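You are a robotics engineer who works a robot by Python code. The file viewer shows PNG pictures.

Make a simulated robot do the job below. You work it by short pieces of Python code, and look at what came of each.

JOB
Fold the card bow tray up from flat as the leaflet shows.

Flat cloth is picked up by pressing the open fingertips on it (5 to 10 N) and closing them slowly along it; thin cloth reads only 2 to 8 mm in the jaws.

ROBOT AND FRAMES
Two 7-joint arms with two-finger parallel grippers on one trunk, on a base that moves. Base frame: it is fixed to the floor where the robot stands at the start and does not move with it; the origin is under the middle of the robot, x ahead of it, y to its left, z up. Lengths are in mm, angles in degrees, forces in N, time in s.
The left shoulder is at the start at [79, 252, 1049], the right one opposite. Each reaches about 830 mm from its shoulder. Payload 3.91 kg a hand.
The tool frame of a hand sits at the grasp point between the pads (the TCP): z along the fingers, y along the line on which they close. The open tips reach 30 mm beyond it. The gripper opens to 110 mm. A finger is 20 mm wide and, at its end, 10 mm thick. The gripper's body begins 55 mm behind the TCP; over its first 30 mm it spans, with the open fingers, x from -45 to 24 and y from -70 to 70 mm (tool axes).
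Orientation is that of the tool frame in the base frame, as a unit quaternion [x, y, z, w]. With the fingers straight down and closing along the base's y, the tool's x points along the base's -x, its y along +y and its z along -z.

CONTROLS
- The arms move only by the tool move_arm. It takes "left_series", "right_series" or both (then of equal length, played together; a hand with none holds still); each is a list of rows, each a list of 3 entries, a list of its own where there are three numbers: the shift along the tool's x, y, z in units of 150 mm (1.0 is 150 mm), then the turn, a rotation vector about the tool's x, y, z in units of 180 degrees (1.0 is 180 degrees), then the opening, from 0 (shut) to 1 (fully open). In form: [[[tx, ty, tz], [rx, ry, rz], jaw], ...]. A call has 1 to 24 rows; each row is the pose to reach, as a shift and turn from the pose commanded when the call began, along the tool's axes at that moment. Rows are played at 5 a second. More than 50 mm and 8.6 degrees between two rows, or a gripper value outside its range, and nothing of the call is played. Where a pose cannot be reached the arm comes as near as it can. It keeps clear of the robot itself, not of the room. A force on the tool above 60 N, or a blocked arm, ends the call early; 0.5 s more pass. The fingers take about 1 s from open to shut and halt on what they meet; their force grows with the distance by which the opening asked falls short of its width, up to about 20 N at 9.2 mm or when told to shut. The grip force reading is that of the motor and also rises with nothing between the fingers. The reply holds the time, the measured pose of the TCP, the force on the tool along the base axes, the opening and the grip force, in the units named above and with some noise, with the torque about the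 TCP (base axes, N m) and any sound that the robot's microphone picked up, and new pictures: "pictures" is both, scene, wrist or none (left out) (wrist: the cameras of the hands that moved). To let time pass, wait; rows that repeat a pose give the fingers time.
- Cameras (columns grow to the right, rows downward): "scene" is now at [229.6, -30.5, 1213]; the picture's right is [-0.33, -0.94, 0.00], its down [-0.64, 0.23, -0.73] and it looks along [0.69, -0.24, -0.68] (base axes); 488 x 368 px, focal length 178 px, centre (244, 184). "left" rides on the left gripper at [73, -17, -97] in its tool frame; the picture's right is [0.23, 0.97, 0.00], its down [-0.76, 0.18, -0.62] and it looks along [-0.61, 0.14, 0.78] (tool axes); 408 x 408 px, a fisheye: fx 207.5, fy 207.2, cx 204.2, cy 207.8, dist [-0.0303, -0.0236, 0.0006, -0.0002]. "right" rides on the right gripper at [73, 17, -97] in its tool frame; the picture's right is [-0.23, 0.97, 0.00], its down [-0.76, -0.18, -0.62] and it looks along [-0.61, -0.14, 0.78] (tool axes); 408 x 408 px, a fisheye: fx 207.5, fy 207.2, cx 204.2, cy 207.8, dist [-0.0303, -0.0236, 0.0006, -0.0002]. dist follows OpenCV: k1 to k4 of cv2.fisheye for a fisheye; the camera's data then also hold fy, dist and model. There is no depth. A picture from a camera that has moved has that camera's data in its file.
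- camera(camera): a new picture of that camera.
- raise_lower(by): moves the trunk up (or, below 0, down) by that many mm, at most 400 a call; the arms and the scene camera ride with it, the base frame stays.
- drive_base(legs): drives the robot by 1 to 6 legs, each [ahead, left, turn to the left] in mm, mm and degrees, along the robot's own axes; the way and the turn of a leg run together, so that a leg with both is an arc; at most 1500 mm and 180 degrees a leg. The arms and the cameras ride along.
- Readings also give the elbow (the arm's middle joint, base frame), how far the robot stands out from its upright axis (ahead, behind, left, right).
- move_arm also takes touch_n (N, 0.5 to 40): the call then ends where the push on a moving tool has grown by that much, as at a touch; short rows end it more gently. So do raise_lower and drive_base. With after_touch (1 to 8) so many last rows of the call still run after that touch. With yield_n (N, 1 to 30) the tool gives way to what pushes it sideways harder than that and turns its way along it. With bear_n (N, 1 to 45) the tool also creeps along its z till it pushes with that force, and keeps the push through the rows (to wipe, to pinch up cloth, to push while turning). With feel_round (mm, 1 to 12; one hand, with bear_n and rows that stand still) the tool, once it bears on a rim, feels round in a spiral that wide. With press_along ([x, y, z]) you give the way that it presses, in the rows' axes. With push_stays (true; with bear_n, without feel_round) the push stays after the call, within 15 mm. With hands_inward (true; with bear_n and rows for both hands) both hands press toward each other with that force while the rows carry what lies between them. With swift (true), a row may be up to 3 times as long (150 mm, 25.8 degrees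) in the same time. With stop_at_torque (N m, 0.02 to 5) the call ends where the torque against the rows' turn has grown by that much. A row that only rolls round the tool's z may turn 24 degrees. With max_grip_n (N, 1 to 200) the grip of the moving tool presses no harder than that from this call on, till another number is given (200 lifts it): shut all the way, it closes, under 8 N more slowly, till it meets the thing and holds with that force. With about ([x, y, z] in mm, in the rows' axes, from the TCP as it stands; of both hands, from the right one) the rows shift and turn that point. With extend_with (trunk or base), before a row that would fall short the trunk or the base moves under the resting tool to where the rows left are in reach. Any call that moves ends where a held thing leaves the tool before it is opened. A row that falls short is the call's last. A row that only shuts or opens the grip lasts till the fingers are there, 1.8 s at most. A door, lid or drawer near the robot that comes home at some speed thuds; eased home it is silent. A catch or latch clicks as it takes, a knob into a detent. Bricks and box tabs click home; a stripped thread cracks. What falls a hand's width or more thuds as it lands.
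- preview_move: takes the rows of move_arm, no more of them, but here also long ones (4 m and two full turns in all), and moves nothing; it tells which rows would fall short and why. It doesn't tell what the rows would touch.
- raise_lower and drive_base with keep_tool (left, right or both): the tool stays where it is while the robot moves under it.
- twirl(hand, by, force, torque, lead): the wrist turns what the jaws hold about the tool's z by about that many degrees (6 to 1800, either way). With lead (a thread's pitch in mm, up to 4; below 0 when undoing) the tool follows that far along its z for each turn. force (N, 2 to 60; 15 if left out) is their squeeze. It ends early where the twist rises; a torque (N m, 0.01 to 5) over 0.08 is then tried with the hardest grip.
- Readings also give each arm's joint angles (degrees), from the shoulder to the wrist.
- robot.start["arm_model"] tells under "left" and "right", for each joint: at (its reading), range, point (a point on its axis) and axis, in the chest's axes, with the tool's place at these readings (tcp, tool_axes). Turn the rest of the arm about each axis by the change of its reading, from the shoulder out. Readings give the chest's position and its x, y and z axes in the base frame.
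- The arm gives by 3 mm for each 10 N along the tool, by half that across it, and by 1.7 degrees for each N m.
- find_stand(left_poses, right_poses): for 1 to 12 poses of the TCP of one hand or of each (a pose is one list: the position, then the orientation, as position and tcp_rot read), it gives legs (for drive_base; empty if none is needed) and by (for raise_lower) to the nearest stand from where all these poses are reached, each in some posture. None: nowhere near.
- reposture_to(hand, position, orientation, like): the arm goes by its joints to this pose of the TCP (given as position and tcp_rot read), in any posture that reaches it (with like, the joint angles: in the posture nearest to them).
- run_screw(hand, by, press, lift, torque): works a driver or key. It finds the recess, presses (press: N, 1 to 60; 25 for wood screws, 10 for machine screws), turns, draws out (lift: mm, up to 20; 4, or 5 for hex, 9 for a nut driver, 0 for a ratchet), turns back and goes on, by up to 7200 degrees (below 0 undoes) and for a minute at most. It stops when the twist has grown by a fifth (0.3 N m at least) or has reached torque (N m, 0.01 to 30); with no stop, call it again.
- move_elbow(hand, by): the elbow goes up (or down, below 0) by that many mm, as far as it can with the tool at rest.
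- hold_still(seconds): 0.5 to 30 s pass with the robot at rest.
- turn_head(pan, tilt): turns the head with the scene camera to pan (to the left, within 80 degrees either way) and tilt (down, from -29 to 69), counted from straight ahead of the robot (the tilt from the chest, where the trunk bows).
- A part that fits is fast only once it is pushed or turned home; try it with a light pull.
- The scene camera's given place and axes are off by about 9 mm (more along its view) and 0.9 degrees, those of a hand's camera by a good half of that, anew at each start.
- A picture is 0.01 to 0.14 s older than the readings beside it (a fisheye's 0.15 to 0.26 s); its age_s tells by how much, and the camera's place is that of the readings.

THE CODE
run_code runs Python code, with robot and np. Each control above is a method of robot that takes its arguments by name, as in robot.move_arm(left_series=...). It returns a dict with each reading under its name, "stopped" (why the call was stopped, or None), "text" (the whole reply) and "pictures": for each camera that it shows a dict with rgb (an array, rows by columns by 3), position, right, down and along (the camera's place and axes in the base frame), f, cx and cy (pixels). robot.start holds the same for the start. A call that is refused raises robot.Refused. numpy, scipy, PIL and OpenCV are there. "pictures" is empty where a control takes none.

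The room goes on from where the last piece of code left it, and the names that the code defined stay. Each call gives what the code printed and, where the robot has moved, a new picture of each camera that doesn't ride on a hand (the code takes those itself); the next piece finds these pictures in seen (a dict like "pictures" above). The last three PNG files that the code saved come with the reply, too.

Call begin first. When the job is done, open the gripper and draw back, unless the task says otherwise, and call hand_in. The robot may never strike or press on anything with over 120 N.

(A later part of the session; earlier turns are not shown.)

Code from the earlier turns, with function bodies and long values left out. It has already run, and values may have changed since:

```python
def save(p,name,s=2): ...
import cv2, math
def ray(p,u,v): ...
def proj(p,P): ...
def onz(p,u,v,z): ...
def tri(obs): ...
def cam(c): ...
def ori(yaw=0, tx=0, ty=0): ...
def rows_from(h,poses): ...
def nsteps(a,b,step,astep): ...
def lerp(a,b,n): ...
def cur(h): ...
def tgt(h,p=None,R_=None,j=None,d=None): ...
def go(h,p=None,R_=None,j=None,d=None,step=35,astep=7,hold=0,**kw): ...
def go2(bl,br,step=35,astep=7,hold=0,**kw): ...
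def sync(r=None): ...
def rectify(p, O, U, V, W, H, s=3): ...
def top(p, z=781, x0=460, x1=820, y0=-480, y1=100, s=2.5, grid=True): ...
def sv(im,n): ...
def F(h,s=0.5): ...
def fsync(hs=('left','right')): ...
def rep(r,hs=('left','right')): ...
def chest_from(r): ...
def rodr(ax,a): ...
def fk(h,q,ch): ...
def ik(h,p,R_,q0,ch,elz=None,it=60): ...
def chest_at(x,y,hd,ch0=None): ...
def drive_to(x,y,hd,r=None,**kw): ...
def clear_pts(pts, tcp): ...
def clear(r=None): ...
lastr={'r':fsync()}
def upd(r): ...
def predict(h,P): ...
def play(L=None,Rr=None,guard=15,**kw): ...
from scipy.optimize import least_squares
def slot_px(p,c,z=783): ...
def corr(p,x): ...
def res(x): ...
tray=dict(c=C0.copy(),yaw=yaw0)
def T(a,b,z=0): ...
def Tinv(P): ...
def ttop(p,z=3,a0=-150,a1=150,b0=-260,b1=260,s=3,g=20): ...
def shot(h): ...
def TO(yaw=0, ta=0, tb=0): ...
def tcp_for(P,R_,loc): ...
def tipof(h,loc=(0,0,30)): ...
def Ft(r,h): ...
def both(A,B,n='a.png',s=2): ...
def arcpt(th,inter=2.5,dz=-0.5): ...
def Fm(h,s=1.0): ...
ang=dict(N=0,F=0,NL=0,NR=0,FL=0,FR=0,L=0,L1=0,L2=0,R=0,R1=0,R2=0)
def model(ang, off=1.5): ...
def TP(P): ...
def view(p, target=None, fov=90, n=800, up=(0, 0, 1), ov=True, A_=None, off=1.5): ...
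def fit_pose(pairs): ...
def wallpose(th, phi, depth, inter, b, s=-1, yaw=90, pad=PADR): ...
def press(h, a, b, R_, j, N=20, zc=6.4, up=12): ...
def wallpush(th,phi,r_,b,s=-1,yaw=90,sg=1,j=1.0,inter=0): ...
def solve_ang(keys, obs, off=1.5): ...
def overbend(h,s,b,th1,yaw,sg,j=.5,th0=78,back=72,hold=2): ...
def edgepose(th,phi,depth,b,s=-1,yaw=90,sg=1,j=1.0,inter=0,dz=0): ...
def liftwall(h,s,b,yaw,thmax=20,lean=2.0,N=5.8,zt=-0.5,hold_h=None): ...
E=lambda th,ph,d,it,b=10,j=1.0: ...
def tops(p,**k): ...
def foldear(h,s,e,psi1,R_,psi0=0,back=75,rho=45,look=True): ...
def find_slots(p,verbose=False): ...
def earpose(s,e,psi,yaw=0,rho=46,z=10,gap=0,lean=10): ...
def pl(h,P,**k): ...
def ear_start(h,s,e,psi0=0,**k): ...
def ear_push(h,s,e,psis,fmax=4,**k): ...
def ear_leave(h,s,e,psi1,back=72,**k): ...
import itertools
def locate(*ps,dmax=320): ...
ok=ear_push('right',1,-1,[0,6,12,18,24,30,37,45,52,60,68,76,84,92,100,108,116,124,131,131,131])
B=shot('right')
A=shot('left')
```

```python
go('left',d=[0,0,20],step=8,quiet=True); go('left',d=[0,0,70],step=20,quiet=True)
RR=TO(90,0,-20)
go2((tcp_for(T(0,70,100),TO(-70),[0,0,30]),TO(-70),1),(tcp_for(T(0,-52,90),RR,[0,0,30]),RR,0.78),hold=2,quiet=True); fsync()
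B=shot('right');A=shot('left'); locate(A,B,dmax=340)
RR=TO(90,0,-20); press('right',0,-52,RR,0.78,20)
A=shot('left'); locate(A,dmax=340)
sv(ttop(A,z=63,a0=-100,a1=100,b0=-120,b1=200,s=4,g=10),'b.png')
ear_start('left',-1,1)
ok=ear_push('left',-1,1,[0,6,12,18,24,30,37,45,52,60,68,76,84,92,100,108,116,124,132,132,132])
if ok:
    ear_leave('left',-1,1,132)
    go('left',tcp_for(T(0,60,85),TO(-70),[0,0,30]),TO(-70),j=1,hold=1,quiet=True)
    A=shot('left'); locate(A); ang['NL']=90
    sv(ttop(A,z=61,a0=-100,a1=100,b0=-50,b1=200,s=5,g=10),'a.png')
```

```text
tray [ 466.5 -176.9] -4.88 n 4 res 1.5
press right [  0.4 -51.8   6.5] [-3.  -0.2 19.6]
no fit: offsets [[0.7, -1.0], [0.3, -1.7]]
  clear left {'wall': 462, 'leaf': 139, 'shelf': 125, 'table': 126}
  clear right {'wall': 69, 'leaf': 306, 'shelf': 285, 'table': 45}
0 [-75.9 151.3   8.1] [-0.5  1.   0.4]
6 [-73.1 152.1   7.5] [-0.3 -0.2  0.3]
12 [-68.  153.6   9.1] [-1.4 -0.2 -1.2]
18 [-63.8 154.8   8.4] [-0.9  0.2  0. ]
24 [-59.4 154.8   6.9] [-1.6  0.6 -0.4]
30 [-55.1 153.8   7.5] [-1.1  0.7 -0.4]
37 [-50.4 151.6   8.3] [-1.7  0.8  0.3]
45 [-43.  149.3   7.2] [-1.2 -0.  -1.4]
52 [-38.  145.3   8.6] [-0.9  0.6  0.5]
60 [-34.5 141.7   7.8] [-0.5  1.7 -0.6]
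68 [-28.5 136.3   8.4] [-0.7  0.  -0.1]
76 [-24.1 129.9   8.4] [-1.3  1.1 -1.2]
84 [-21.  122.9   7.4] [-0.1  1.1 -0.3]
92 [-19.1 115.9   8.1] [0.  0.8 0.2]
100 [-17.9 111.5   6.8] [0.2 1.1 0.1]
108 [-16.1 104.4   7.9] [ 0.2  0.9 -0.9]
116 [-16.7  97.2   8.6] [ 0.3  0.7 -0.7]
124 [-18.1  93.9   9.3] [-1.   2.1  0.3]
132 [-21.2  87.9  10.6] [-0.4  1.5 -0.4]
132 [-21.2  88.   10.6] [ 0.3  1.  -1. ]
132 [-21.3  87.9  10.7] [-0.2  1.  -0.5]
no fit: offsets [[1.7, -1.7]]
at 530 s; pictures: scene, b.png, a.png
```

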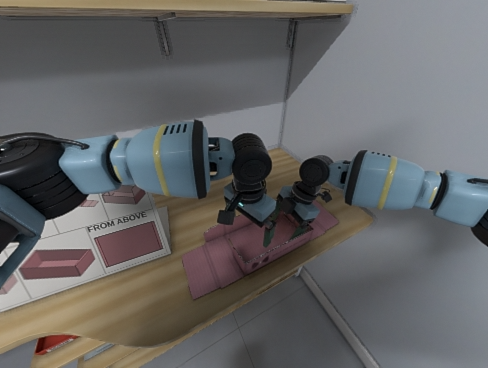

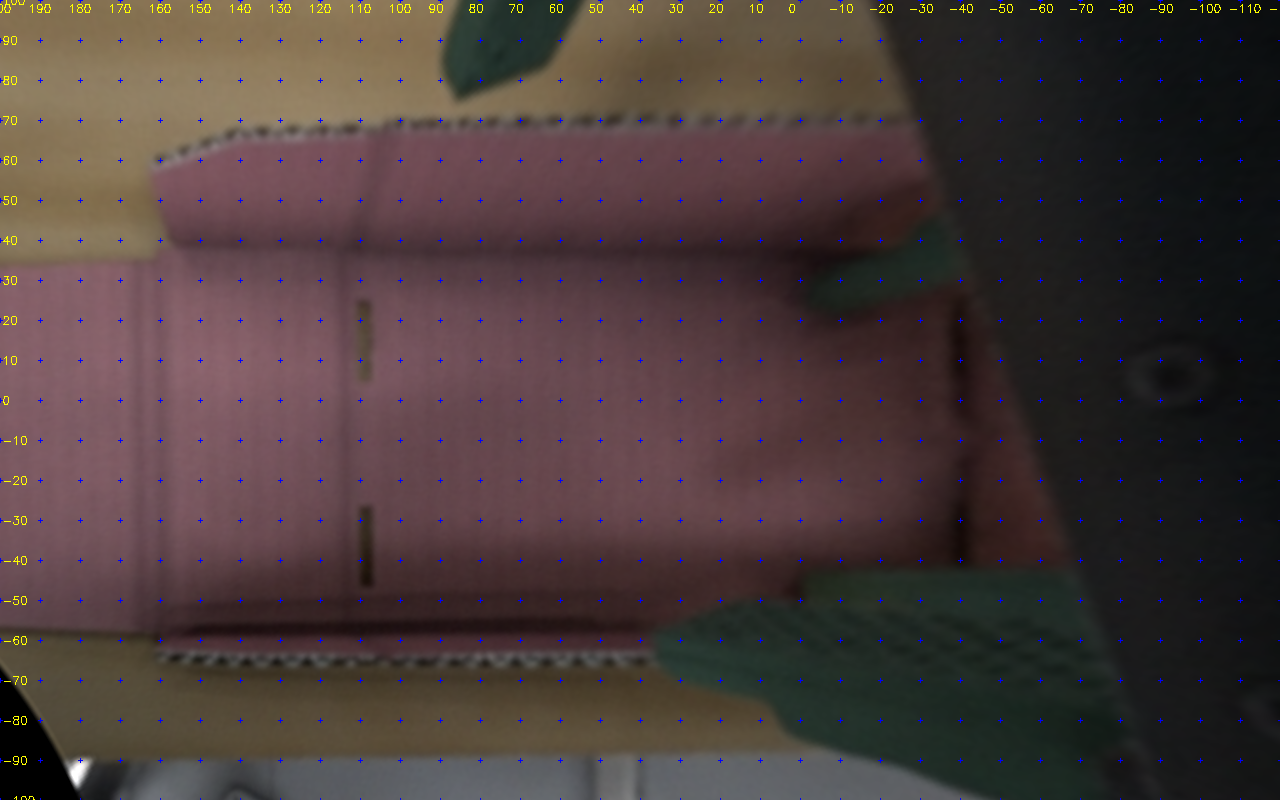

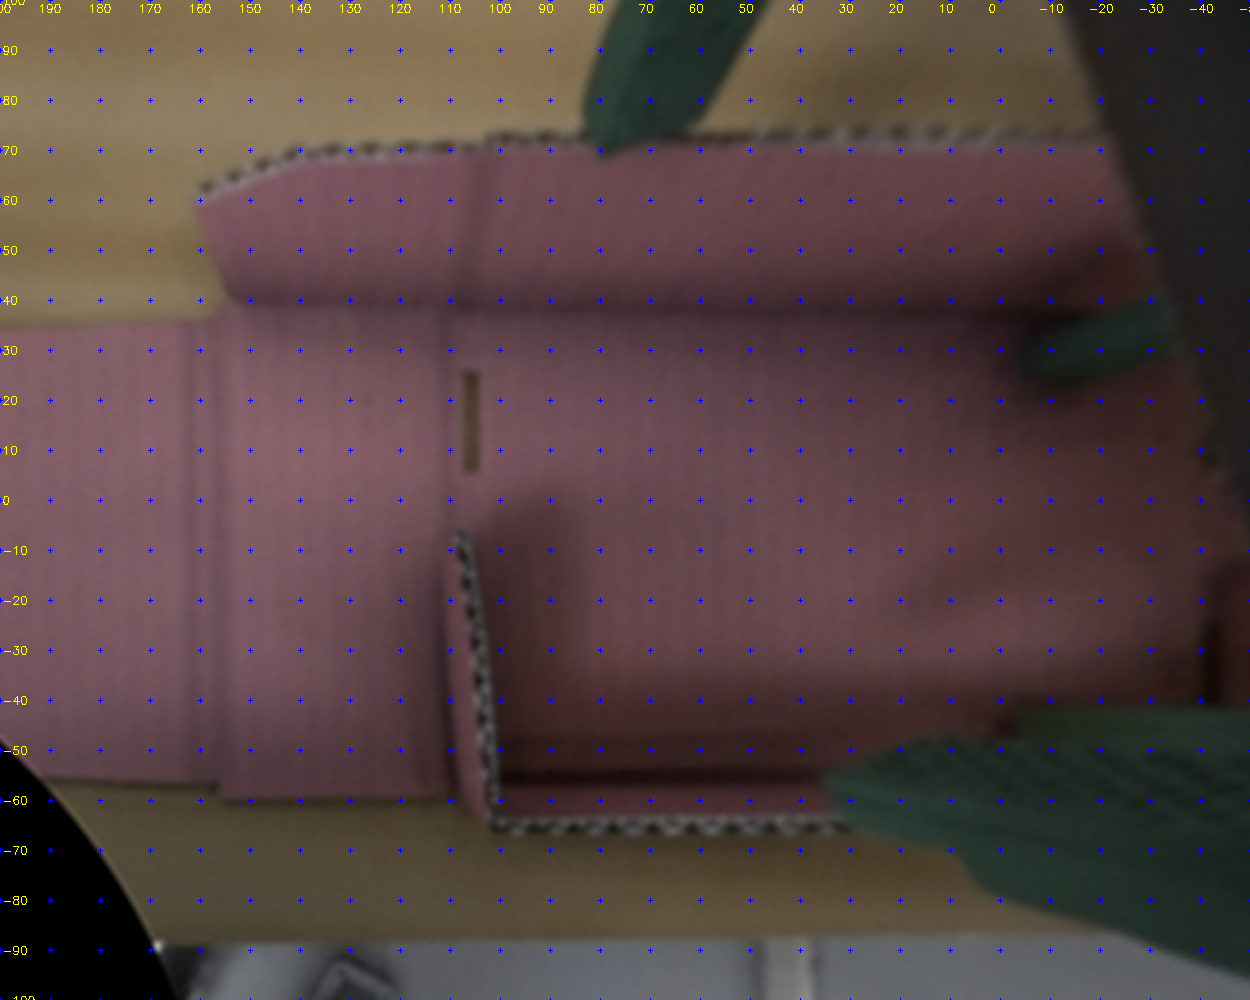

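```python
tray['c']=tray['c']+[1.0,-1.8]
ear_start('left',-1,1,psi0=80)
pl('left',[earpose(-1,1,ps) for ps in (84,92,100,108,116,124,131,135,135,135)],quiet=True); print(tipof('left'))
ear_leave('left',-1,1,135,back=78)
ear_start('left',1,1)
ok=ear_push('left',1,1,[0,6,12,18,24,30,37,45,52,60,68,76,84,92,100,108,116,124,131,135,135,135])
if ok:
    ear_leave('left',1,1,135)
    go('left',tcp_for(T(0,50,85),TO(-75),[0,0,30]),TO(-75),j=1,hold=1,quiet=True)
    A=shot('left'); locate(A); ang['FL']=90
    sv(ttop(A,z=62,a0=-100,a1=100,b0=-50,b1=200,s=5,g=10),'a.png')
```

```text
clear left {'wall': 474, 'leaf': 124, 'shelf': 119, 'table': 121}
  clear right {'wall': 69, 'leaf': 305, 'shelf': 286, 'table': 44}
[-23.2  82.6  11.5]
  clear left {'wall': 447, 'leaf': 66, 'shelf': 133, 'table': 125}
  clear right {'wall': 69, 'leaf': 306, 'shelf': 285, 'table': 46}
0 [ 79.4 147.2   9.7] [ 0.3  0.4 -0.1]
6 [ 75.1 148.2  10.2] [ 0.2 -0.4 -0.2]
12 [ 71.3 149.8  10.6] [ 1.2  0.4 -0.5]
18 [ 67.  149.7  10.2] [ 1.  -1.1 -0.1]
24 [ 61.8 150.    9.6] [ 0.9 -0.6  1.1]
30 [ 58.4 150.   10.8] [ 1.4  1.1 -1. ]
37 [ 52.4 148.   10.1] [ 1.  -0.3  0.5]
45 [ 45.4 145.8   9.3] [ 1.   0.3 -0.5]
52 [ 40.8 143.9   9.3] [0.8 1.3 0. ]
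60 [ 35.7 137.5   9.3] [ 0.8  0.2 -0.4]
68 [ 30.1 134.    8.9] [-0.3  0.4 -0.2]
76 [ 26.2 127.9  10.4] [-0.7  1.5  0.7]
84 [ 23.9 118.7   9.9] [-1.  -0.1 -0.9]
92 [ 20.6 114.    8.2] [ 0.6  1.6 -0.5]
100 [ 20.  105.8   8.6] [-0.2  0.6  0. ]
108 [ 19.3 101.5   9.6] [-0.1  1.1  0.3]
116 [21.  95.3  9.6] [ 0.  1. -1.]
124 [20.6 90.1  9.1] [-0.1  1.6  0. ]
131 [22.7 82.9  8.3] [ 0.5  1.3 -0.7]
135 [23.7 79.7  8.2] [ 0.2  1.2 -0.2]
135 [23.5 79.8  8.2] [ 0.1  0.1 -0.4]
135 [23.5 79.9  8.2] [-1.2  2.4 -0.3]
no fit: offsets [[-5.3, -6.3], [8.7, -3.3], [0.0, 0.7]]
at 563 s; pictures: scene, a.png
```

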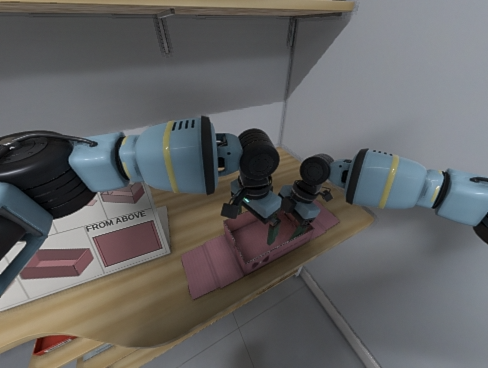

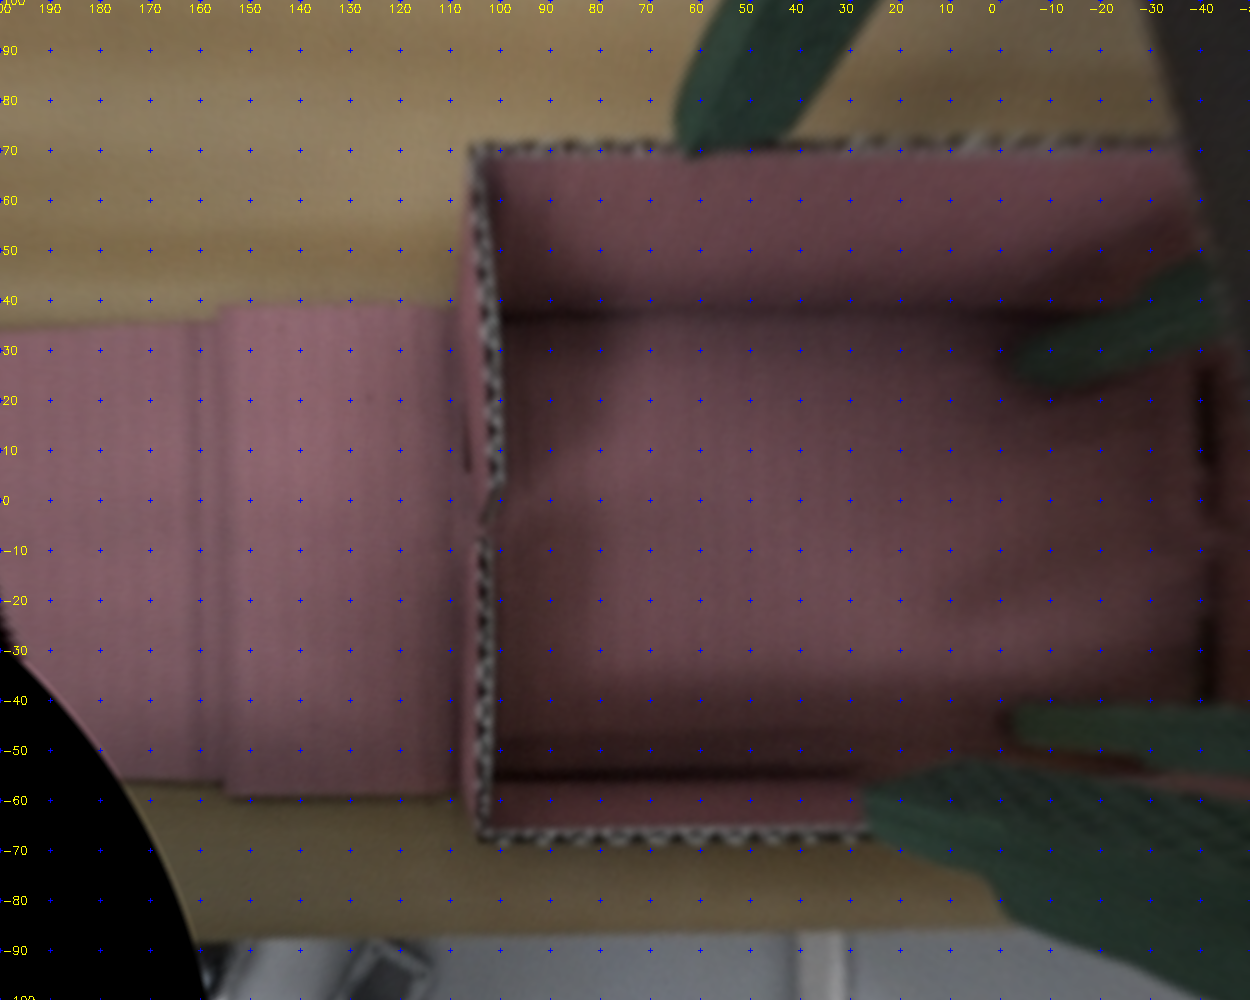

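```python
ang.update(NL=91,FL=95,NR=90,FR=90,N=90,F=87)
go('right',d=[0,0,20],step=8,quiet=True); go('right',d=[0,0,70],step=20,quiet=True)
RL=TO(-90,0,20); RR=TO(0,0,-2.8); JE=70/110; PE=[0,-35,30]
r=go2((tcp_for(T(0,35,90),RL,[0,0,30]),RL,0.78),(tcp_for(T(0,-247,90),RR,PE),RR,JE),hold=2); fsync(); clear(lastr['r'])
press('left',0,35,RL,0.78,18)
B=shot('right'); A=shot('left')
sv(np.hstack([view(B,(0,-150,10),100,up=T(1,0)-T(0,0))['ov'],view(A,(0,60,20),100)['ov']]),'a.png')
```

```text
t 569.6 stopped: None
  left [471.9, -136.5, 897.1] z [-0.03, -0.34, -0.94] y [1.0, -0.08, -0.0] F [-0.5, -0.1, -0.3] w 86.0 g 0.0 q [123, 18, -92, 102, 84, -69, 22] el [581, 218, 1084]
  right [447.7, -392.1, 900.2] z [0.0, 0.05, -1.0] y [0.08, 1.0, 0.05] F [-0.1, 0.3, 0.7] w 70.0 g 0.1 q [133, 37, -107, 77, 104, -81, 9] el [139, -400, 1127]
  clear left {'wall': 378, 'leaf': 111, 'shelf': 142, 'table': 129}
  clear right {'wall': 59, 'leaf': 442, 'shelf': 215, 'table': 138}
press left [ 0.8 37.4  4.9] [ 1.2  5.  15.7]
at 574 s; pictures: scene, a.png
```

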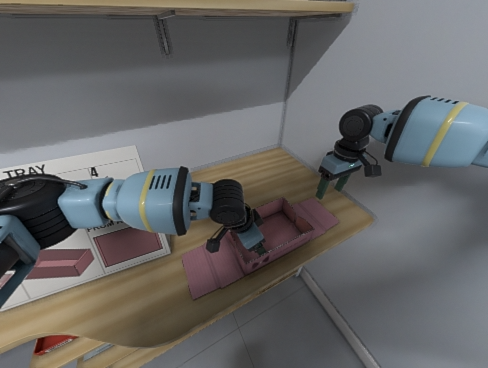

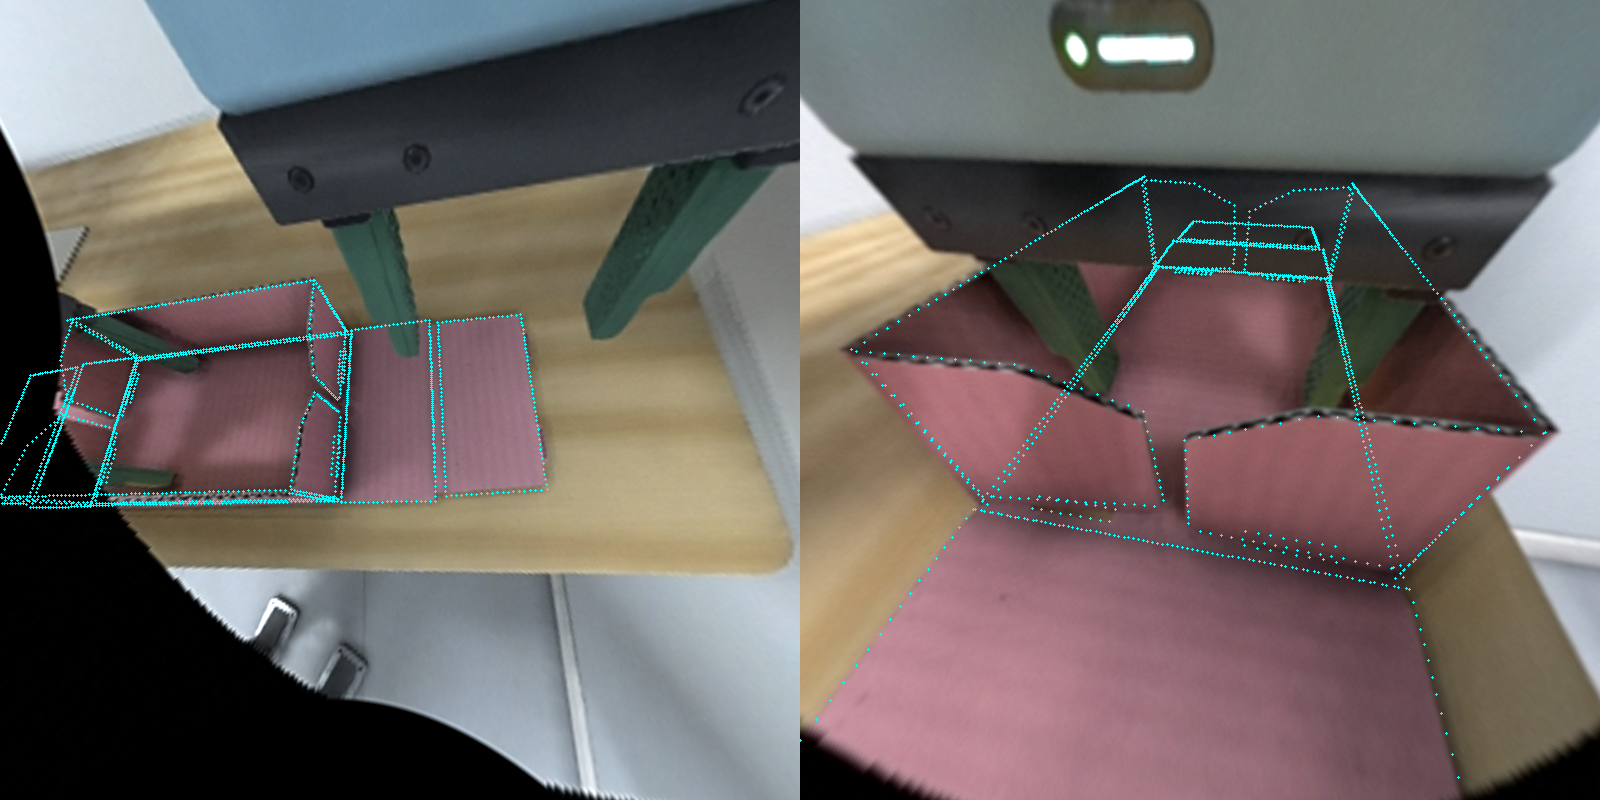

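```python
def liftend(h,e,thmax=30,N=4.0,zt=-0.5,lean=3.0,R0=131.):
    pad=[0,e*35,30]; R_=TO(0,0,e*lean)
    go(h,tcp_for(T(0,e*248,14),R_,pad),R_,j=JE,step=15,hold=2,quiet=True); fsync([h])
    go(h,tcp_for(T(0,e*248,zt),R_,pad),step=3,hold=2,quiet=True); print('down',tipof(h,pad),Fm(h,0.5))
    for b in (243,240,238.5,237.5,236.5,235.5,234.5,233.5,232.5):
        r=go(h,tcp_for(T(0,e*b,zt),R_,pad),step=3,hold=2,quiet=True); f=Ft(r,h); print(b,tipof(h,pad),f,r[h+'_width'])
        if e*f[1]>N-0.3 and b<240: break
    inter=238.5-b
    for th in [x for x in (0.6,1.2,2,3,4,5,6.5,8,10,12,14,16,18,20,22,24,26,28,30,32,34) if x<=thmax]:
        t=math.radians(th); b=107.5+R0*math.cos(t)+1.5*math.sin(t)-inter; z=R0*math.sin(t)+zt
        r=go(h,tcp_for(T(0,e*b,z),R_,pad),step=3,hold=1,quiet=True); f=Ft(r,h); print(th,round(inter,1),tipof(h,pad),f)
        if e*f[1]<0.6 and e*Fm(h,0.5)[1]<0.6: return False,inter
        inter+=np.clip((N-e*f[1])*0.25,-0.5,0.6)
    return True,inter
ok,inter=liftend('right',-1)
B=shot('right'); ang['R']=28
sv(view(B,(0,-170,20),100,up=T(1,0)-T(0,0))['ov'],'a.png')
```

```text
down [   0.7 -247.3    0.1] [-0.3 -0.6  0.7]
243 [  -0.5 -241.8    0.6] [ 0.4 -0.4  0.1] 70.1
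240 [  -0.6 -238.9    1.3] [-0.1  0.1  0.5] 70.1
238.5 [  -1.6 -238.3    1.4] [-0.4 -1.3  0.2] 70.2
237.5 [  -1.5 -238.3    1.3] [-0.1 -0.4 -0.8] 70.2
236.5 [  -0.7 -238.     0.3] [-0.6 -3.7  0.7] 71.1
235.5 [  -0.8 -238.     0.4] [-0.2 -3.4  2. ] 71.2
234.5 [  -0.8 -237.6    0.3] [-1.6 -6.   1.4] 71.4
0.6 4.0 [  -0.8 -237.5    0.6] [-1.5 -6.2  0.4]
1.2 3.5 [  -0.3 -238.     1.8] [-1.5 -5.6  0.2]
2 3.1 [  -1.2 -237.7    4.5] [-0.9 -5.  -0.3]
3 2.9 [  -1.9 -236.5    6.2] [-2.1 -4.1 -0.3]
4 2.8 [  -0.7 -237.9    7.5] [ 0.2 -5.1  0.5]
5 2.6 [  -0.  -236.8   10. ] [-1.3 -4.5 -0.7]
6.5 2.4 [  -0.6 -237.8   13.9] [ 0.1 -4.6  0.9]
8 2.3 [  -1.1 -237.8   17.4] [ 0.  -2.6  0.1]
10 2.6 [  -0.4 -234.9   22.4] [ 0.9 -4.   0.3]
12 2.6 [   0.3 -233.8   26.7] [ 1.6 -4.3 -0.7]
14 2.6 [  -0.7 -233.8   31.7] [-0.1 -2.4 -0.4]
16 2.9 [  -0.7 -233.    35. ] [-0.8 -3.6  0.6]
18 3.1 [   0.4 -231.    40.6] [ 0.6 -3.1  0.3]
20 3.3 [  -1.7 -229.    45.2] [-0.6 -2.8  0.3]
22 3.6 [  -0.3 -227.1   48.9] [-0.3 -2.8  0.6]
24 3.9 [  -0.5 -224.7   53. ] [ 0.5 -2.6  0.4]
26 4.2 [  -0.2 -221.7   56.8] [ 0.2 -2.6  0.4]
28 4.6 [  -0.9 -219.    61.5] [ 1.  -1.7  0.2]
30 5.2 [  -0.4 -217.5   64.8] [ 0.9 -2.   1.4]
at 598 s; pictures: scene, a.png
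```

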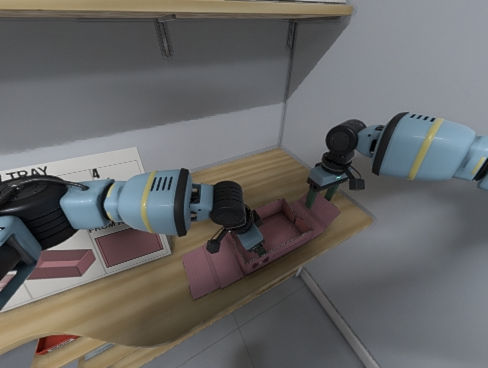

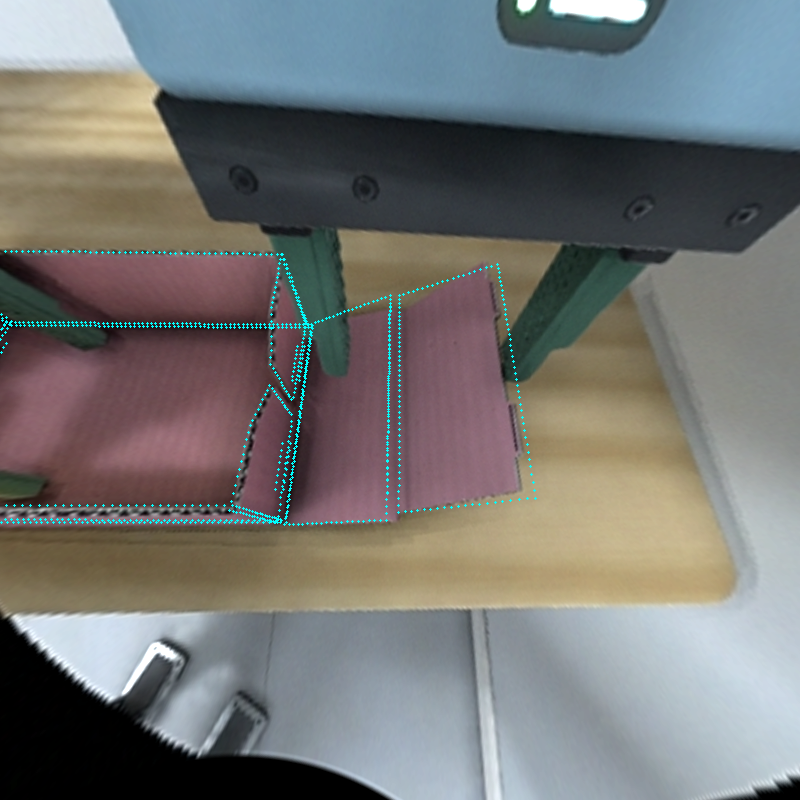

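```python
qb=view(B,(0,-170,20),100,up=T(1,0)-T(0,0))
def solve_end(k,obs,off=1.5):
    def f(x):
        A_=dict(ang);A_.update({k:x[0],k+'1':x[1]/2,k+'2':x[1]/2});M=model(A_,off);o=[]
        for q,u,v,kk,i in obs: o+=list(proj(q,TP(M[kk])[i])[0]-[u,v])
        return o
    s=least_squares(f,[ang[k],ang[k+'1']*2+1]); ang.update({k:round(s.x[0],1),k+'1':round(s.x[1]/2,1),k+'2':round(s.x[1]/2,1)}); print(k,s.x,np.round(s.fun,1))
solve_end('R',[(qb,397,521,'R',2),(qb,520,489,'R2',2),(qb,497,265,'R2',1)])
def chordpose(e,th,R0,lean,depth,j=JE):
    t=math.radians(th); R_=TO(0,0,e*lean)
    return (tcp_for(T(0,e*(107.5+R0*math.cos(t)),1.5+R0*math.sin(t)),R_,[0,e*55*j,30-depth]),R_,j)
P=[chordpose(-1,th,R0,ln,d) for th,R0,ln,d in ((33,126,4,0.5),(36,126,6,1),(39,126,8,1),(42,126,10,1.5),(46,126,12,2),(50,126,14,3),(54,126,15,5),(58,126,15,8),(62,126,15,11),(66,125.5,12,12),(70,125,9,12),(74,125,6,12))]
print(predict('right',P))
for i in range(0,len(P),2):
    r=play(None,P[i:i+2],quiet=True); print(i,tipof('right',PE),Ft(r,'right'))
B=shot('right'); ang.update(R=62)
qb=view(B,(0,-130,60),100,up=T(1,0)-T(0,0)); sv(qb['ov'],'a.png')
```

```text
R [16.3 25.8] [ 0.   0.7  5.1  8.6 -7.  -1.5]
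({'wall': 59, 'leaf': 355, 'shelf': 202, 'table': 117}, 33, np.float64(0.0), array([ 134.2,   33. , -104. ,   87.7,  106.7,  -81.2,   25. ]), array([ 160. , -388.3, 1139.5]))
0 [  -0.8 -210.1   76. ] [-0.1 -1.8  0.2]
2 [  -0.1 -199.6   84.9] [ 0.5 -2.7  1.3]
4 [  -0.1 -188.3   95.4] [ 0.  -1.4  1.1]
6 [   0.9 -172.1  100.5] [-0.2 -1.2 -0.8]
8 [   0.3 -157.1  104.7] [ 0.7 -1.8  1.5]
10 [   0.1 -141.8  112.2] [ 0.7 -1.1 -0.9]
at 603 s; pictures: scene, a.png
```

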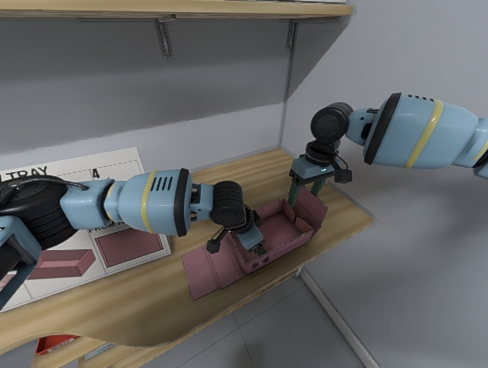

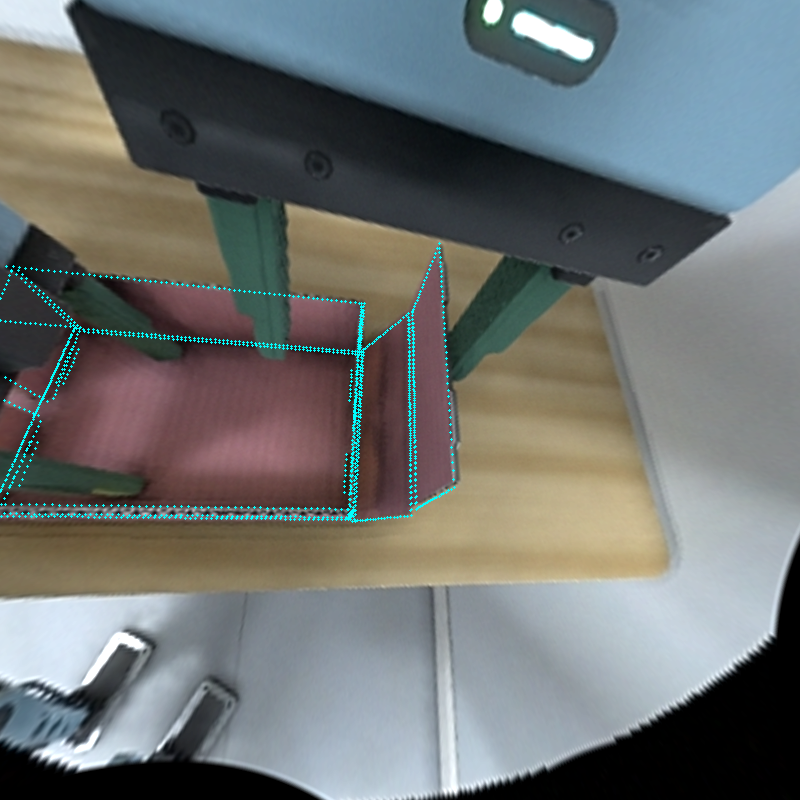

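```python
def flap_pt(w,g,rho,off=1.5):
    # (u inward, z) of a point on the inner flap's outer face
    u=0;z=1.5
    for t,l in ((w,64),(w+g/2,6.5),(w+g,rho)):
        t=math.radians(t);u-=l*math.cos(t);z+=l*math.sin(t)
    return u-off*math.sin(t),z-off*math.cos(t)
def U(e,u,z,a=0): return T(a,e*(107.5-u),z)
def flappose(e,w,g,rho,lean,loc,j,a=0):
    R_=TO(0,0,e*lean);u,z=flap_pt(w,g,rho); return (tcp_for(U(e,u,z,a),R_,loc),R_,j)
P=[flappose(-1,w,g,48,ln,PE,JE) for w,g,ln in ((66,26,4),(70,26,2),(74,27,0),(78,27,0),(82,28,0),(86,28,0),(89,29,0),(92,30,0),(94,31,0),(94,31,0))]
for i in range(0,len(P),2):
    r=play(None,P[i:i+2],quiet=True); print(i,tipof('right',PE),Ft(r,'right'))
B=shot('right'); A=shot('left'); ang.update(R=90,R1=18,R2=18)
qb=view(B,(0,-100,60),100,up=T(1,0)-T(0,0)); S=cam('scene'); sv(np.hstack([qb['ov'],view(S,(0,-60,40),40,ov=False)['ov']]),'a.png')
```

```text
0 [   0.1 -127.4  116.7] [ 0.8 -0.5 -0.3]
2 [   0.3 -108.6  116.8] [-0.6 -0.2  0.1]
4 [ -0.2 -93.1 116.1] [ 0.6 -0.7 -0.6]
6 [  0.5 -80.  114.8] [ 0.6 -1.2  0.2]
8 [ -0.4 -74.5 111.5] [ 0.4 -1.5  0.5]
at 608 s; pictures: scene, a.png
```

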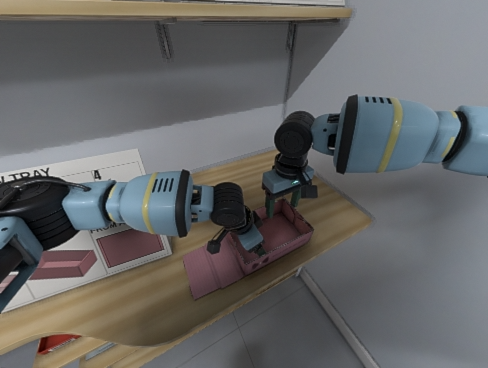

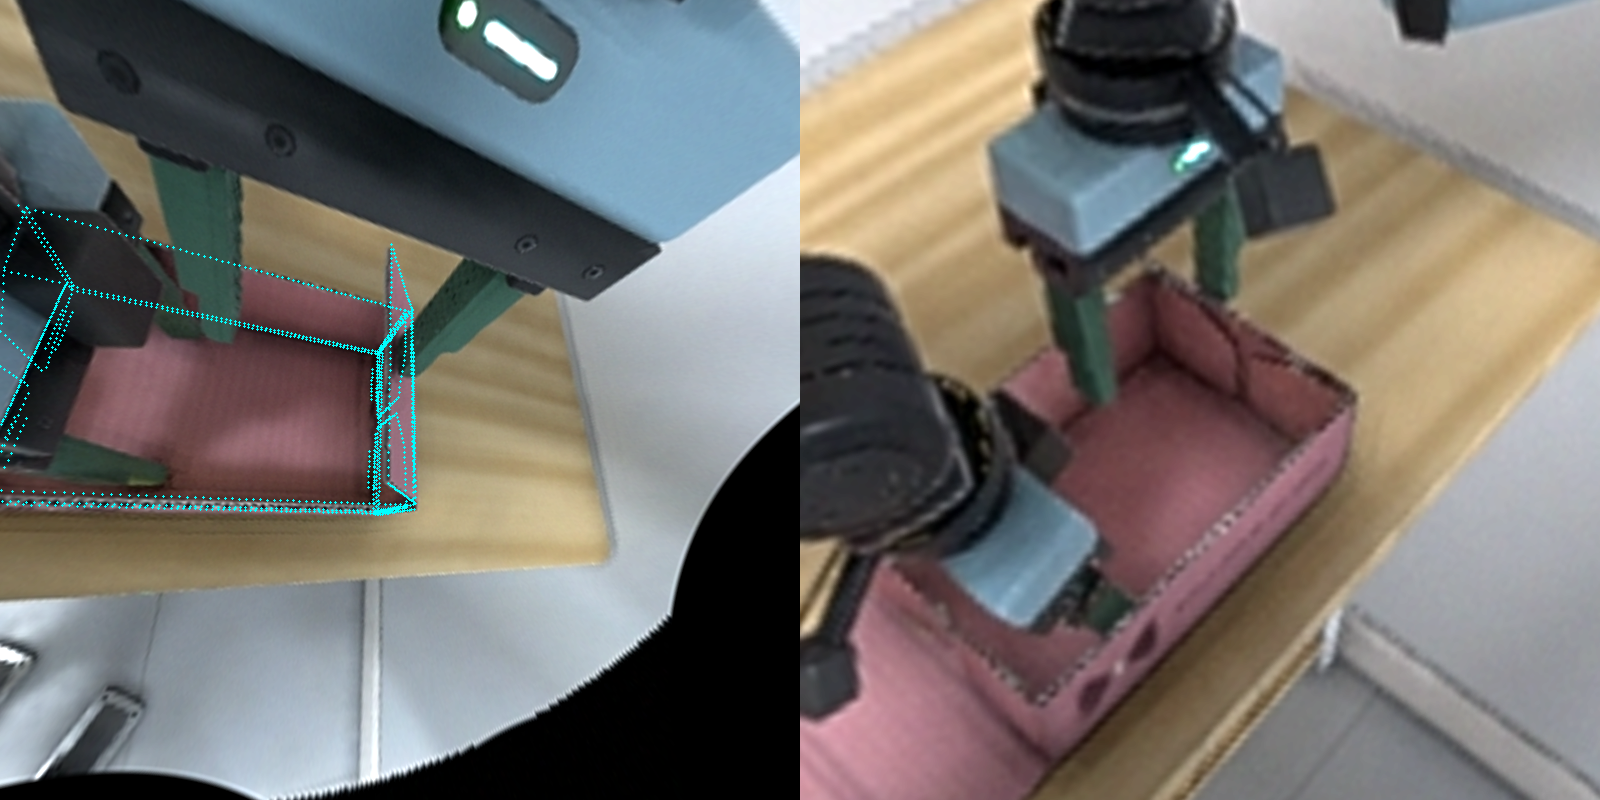

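```python
upd(robot.hold_still(seconds=3))
P=[flappose(-1,w,g,48,0,PE,JE) for w,g in ((88,28),(82,25),(76,22),(70,20),(64,18),(58,15),(52,14),(52,14))]
r=play(None,P,quiet=True)
B=shot('right'); ang.update(R=62,R1=9,R2=9)
qb=view(B,(0,-130,60),100,up=T(1,0)-T(0,0)); sv(qb['ov'],'a.png')
```

```text
at 613 s; pictures: scene, a.png
```

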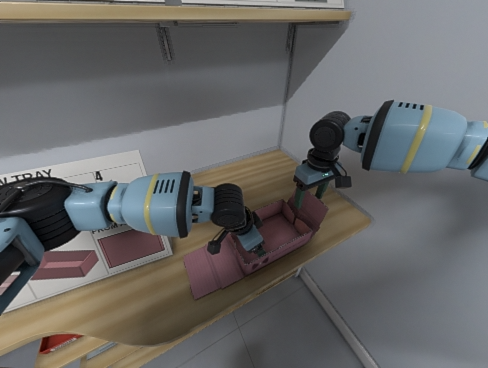

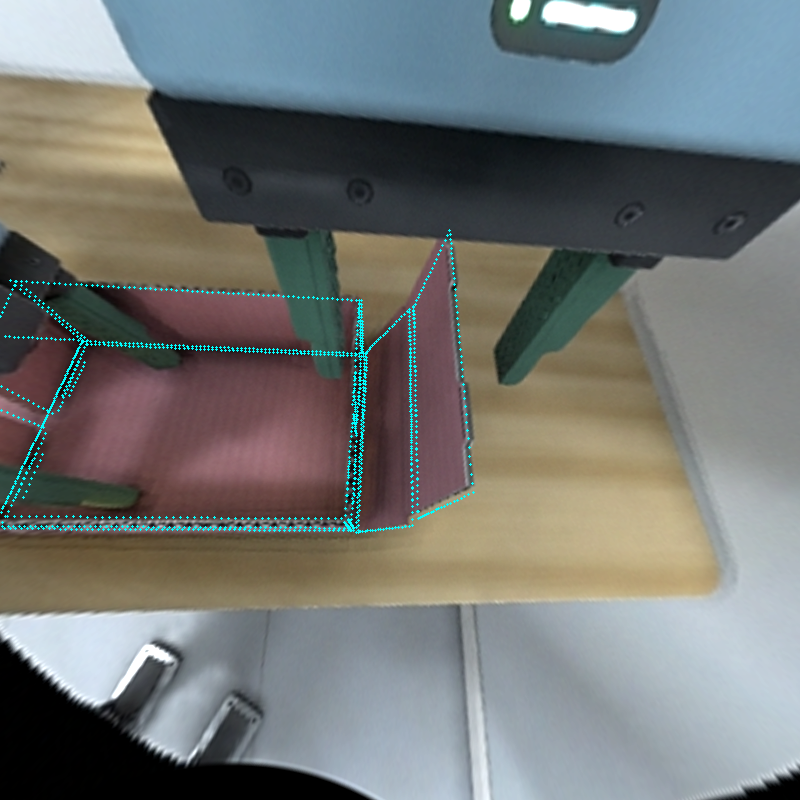

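```python
ang.update(R=62,R1=10,R2=10)
go('right',d=[0,0,35],step=15,quiet=True)
go('left',d=[0,0,20],step=8,quiet=True); go('left',d=[0,0,75],step=20,quiet=True)
RL=TO(0,0,3); RR=TO(0,0,-12); PL=[0,35,30]
r=go2((tcp_for(T(0,248,100),RL,PL),RL,JE),(tcp_for(T(0,-15,150),RR,[0,0,30]),RR,0),hold=2); clear(r)
go('right',tcp_for(T(0,-15,80),RR,[0,0,30]),step=20,hold=2,quiet=True); fsync()
A=shot('left');B=shot('right')
qa=view(A,(0,150,10),100,up=T(1,0)-T(0,0));qb=view(B,(0,-15,10),110,up=T(1,0)-T(0,0)); sv(np.hstack([qa['ov'],qb['ov']]),'a.png')
```

```text
t 620.6 stopped: None
  left [485.9, 35.7, 911.6] z [-0.01, -0.05, -1.0] y [0.08, 1.0, -0.05] F [0.4, 0.3, -0.8] w 69.9 g 0.1 q [125, 38, -93, 123, 92, -85, 111] el [598, 333, 1112]
  right [466.1, -200.8, 958.9] z [0.01, 0.21, -0.98] y [0.09, 0.97, 0.21] F [0.0, -0.2, -0.6] w 0.0 g 12.8 q [134, 28, -99, 91, 112, -79, 34] el [182, -372, 1157]
  clear left {'wall': 528, 'leaf': 129, 'shelf': 118, 'table': 147}
  clear right {'wall': 89, 'leaf': 300, 'shelf': 182, 'table': 194}
at 623 s; pictures: scene, a.png
```

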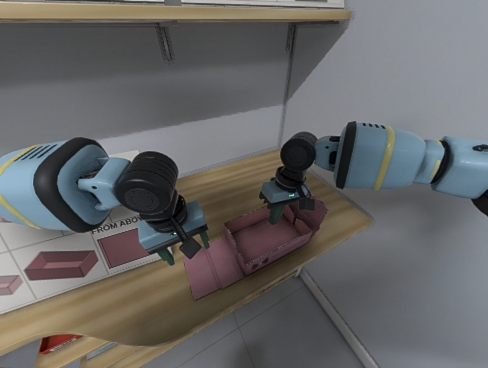

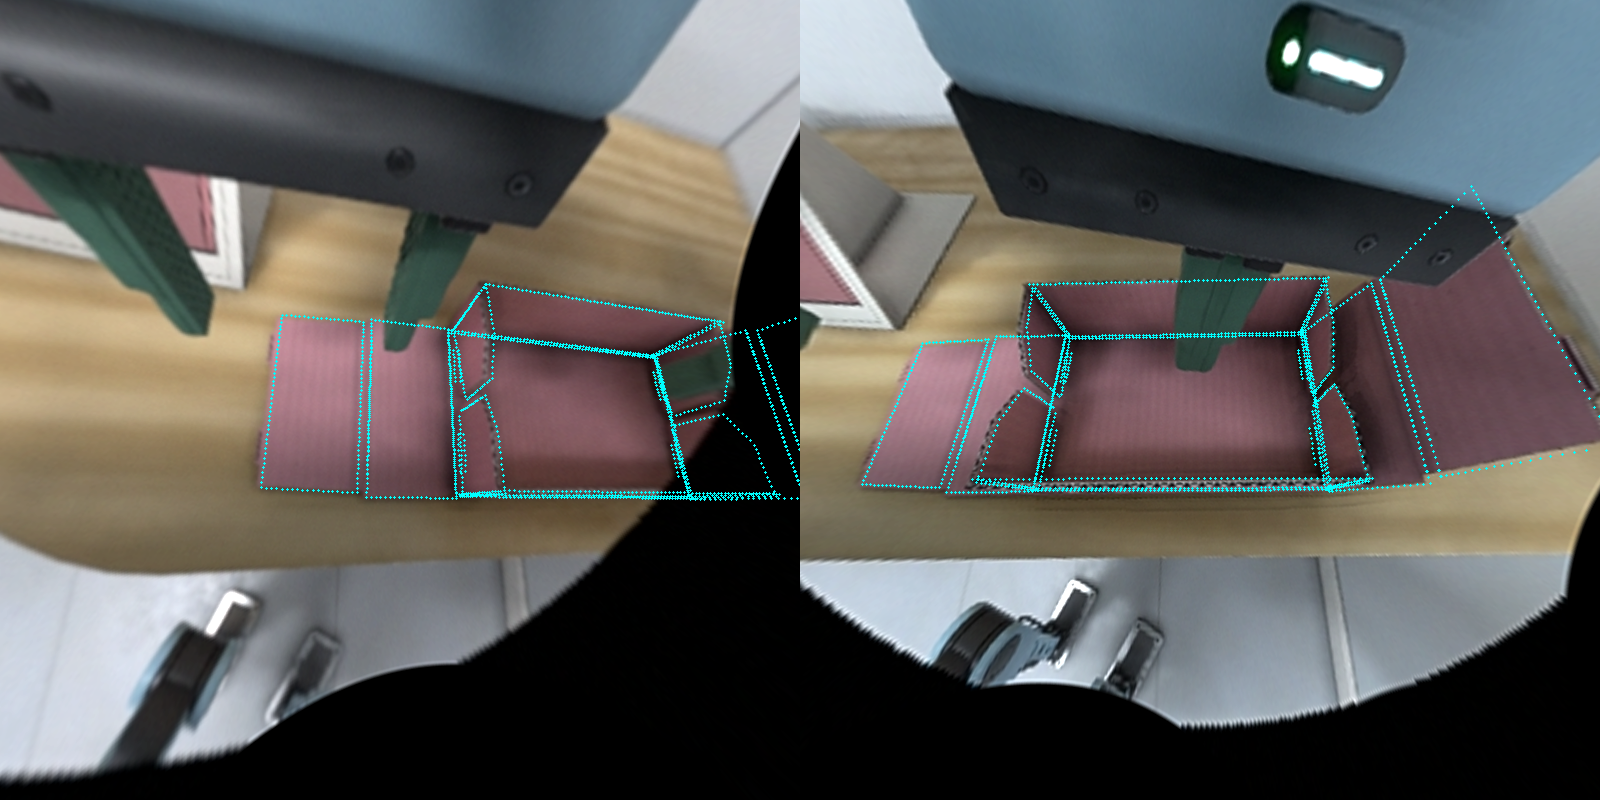

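```python
press('right',0,-15,RR,0,17,zc=5.1)
ok,inter=liftend('left',1,thmax=28,N=3.3)
A=shot('left'); ang.update(L=16,L1=11,L2=11)
qa=view(A,(0,170,20),100,up=T(1,0)-T(0,0)); sv(qa['ov'],'a.png')
```

```text
press right [  0.9 -16.1   3.9] [-2.8 -0.4 11.2]
down [  0.2 248.9   0.1] [-1.4  0.7  1.6]
243 [ -1.3 243.6   0.9] [-0.5  1.6  2. ] 70.7
240 [ -0.4 240.7   1.3] [-1.2  1.1  1.5] 70.2
238.5 [ -0.4 240.3   1.3] [-0.2  2.2  1.8] 70.8
237.5 [  0.8 239.    0.5] [2.5 4.8 3.8] 70.8
0.6 1.0 [  0.9 238.9   0.5] [0.8 3.3 0.5]
1.2 1.0 [ -0.1 238.3   2.8] [1.5 3.9 0.5]
2 0.8 [ -0.4 239.7   2.9] [ 1.2  4.2 -0.2]
3 0.6 [  1.1 239.1   5.7] [ 1.3  4.4 -0.3]
4 0.3 [  0.2 238.6   7.2] [ 0.4  2.9 -0.9]
5 0.4 [  0.5 238.2  10.1] [ 1.   4.5 -0.5]
6.5 0.1 [  0.9 237.4  14.9] [1.  2.6 1.1]
8 0.3 [ -0.8 237.9  17. ] [ 0.8  2.6 -0.2]
10 0.5 [ -1.2 235.6  22.4] [-0.3 -0.  -0.3]
at 641 s; pictures: scene, a.png
```

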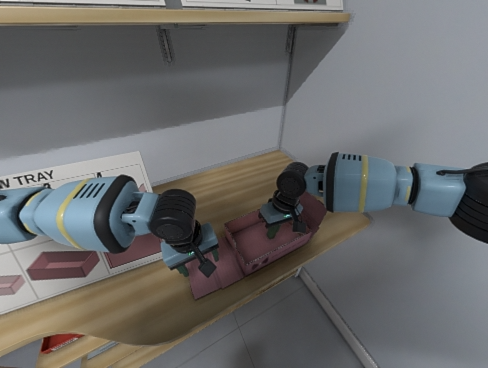

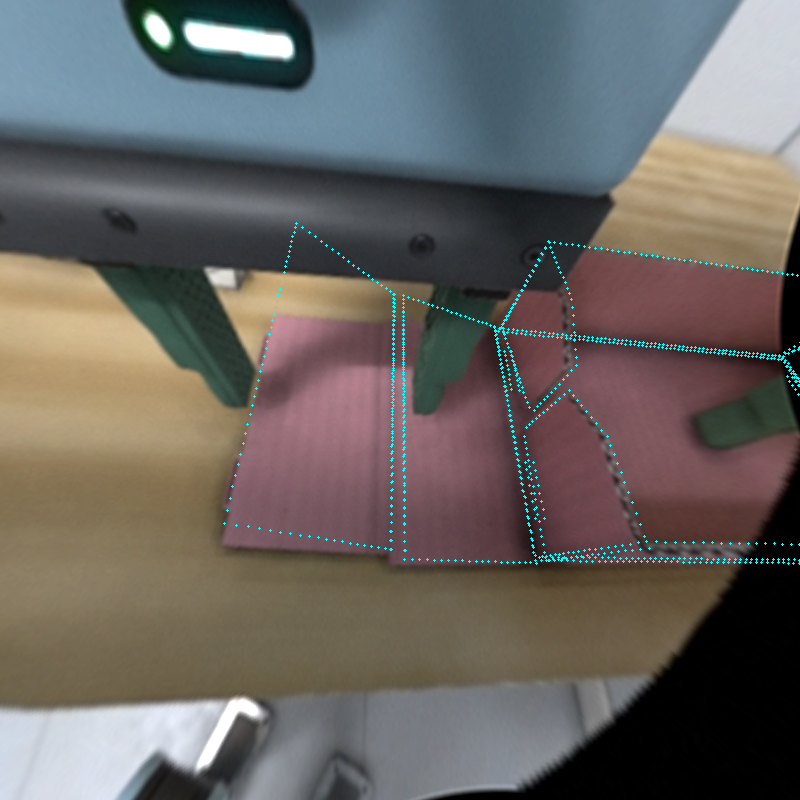

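```python
go('right',d=[0,0,-3],hold=1,quiet=True); print(Ft(lastr['r'],'right'))
go('left',tcp_for(T(0,248,24),TO(0,0,3),PL),step=10,quiet=True)
ok,inter=liftend('left',1,thmax=28,N=4.8)
A=shot('left'); ang.update(L=16,L1=11,L2=11)
qa=view(A,(0,170,20),100,up=T(1,0)-T(0,0)); sv(qa['ov'],'a.png')
```

```text
[-1.3 -0.4 15.9]
down [  0.3 249.9   0.5] [-1.  -0.9  0.5]
243 [  0.9 245.9   2.2] [0.9 1.7 1.5] 70.3
240 [  1.6 241.9   0.3] [-0.6  0.  -0.7] 70.2
238.5 [  0.2 240.5  -0.1] [-0.1  1.4  2.3] 70.2
237.5 [  0.1 240.   -0.2] [0.6 1.5 1.8] 70.6
236.5 [ -0.5 238.9  -0.2] [-0.8  1.9  2.3] 70.6
235.5 [ -0.5 238.7  -0.2] [1.2 2.5 1.4] 70.8
234.5 [  0.4 238.6  -0.6] [1.  5.4 2.1] 71.5
0.6 4.0 [  1.2 239.    1.5] [0.3 4.7 0.5]
1.2 4.0 [  0.2 238.9   3.3] [1.2 5.5 0.4]
2 3.8 [ -0.5 238.    3.8] [0.4 5.4 0.6]
3 3.7 [  0.1 237.2   5.7] [ 0.1  5.5 -0.3]
4 3.5 [ -0.7 237.9   8.1] [ 1.   6.  -0.3]
5 3.2 [  0.7 237.9  11.2] [0.7 4.  0.8]
6.5 3.4 [  0.4 238.1  14.1] [-0.5  4.6 -0.2]
8 3.5 [  0.5 236.8  17. ] [ 1.1  3.8 -0.6]
10 3.7 [  0.5 235.9  21.5] [-0.9  4.   1. ]
12 3.9 [ -0.1 235.8  26.8] [ 0.5  4.1 -0.1]
14 4.1 [  0.2 234.1  31.8] [-1.5  2.3  0.3]
16 4.7 [  0.6 233.   35.5] [0.5 3.1 0. ]
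18 5.1 [  0.  230.9  40. ] [-0.8  5.1  0.7]
20 5.0 [  0.4 230.   45.2] [0.1 2.7 0. ]
22 5.6 [ -0.3 227.6  50.1] [-0.8  3.  -0.2]
24 6.0 [ -1.3 224.8  53.1] [ 1.5  3.6 -0.2]
26 6.3 [  2.  221.4  56.7] [-0.4  3.7  0.6]
28 6.6 [  0.7 220.   62.1] [-1.1  1.4  1. ]
at 663 s; pictures: scene, a.png
```

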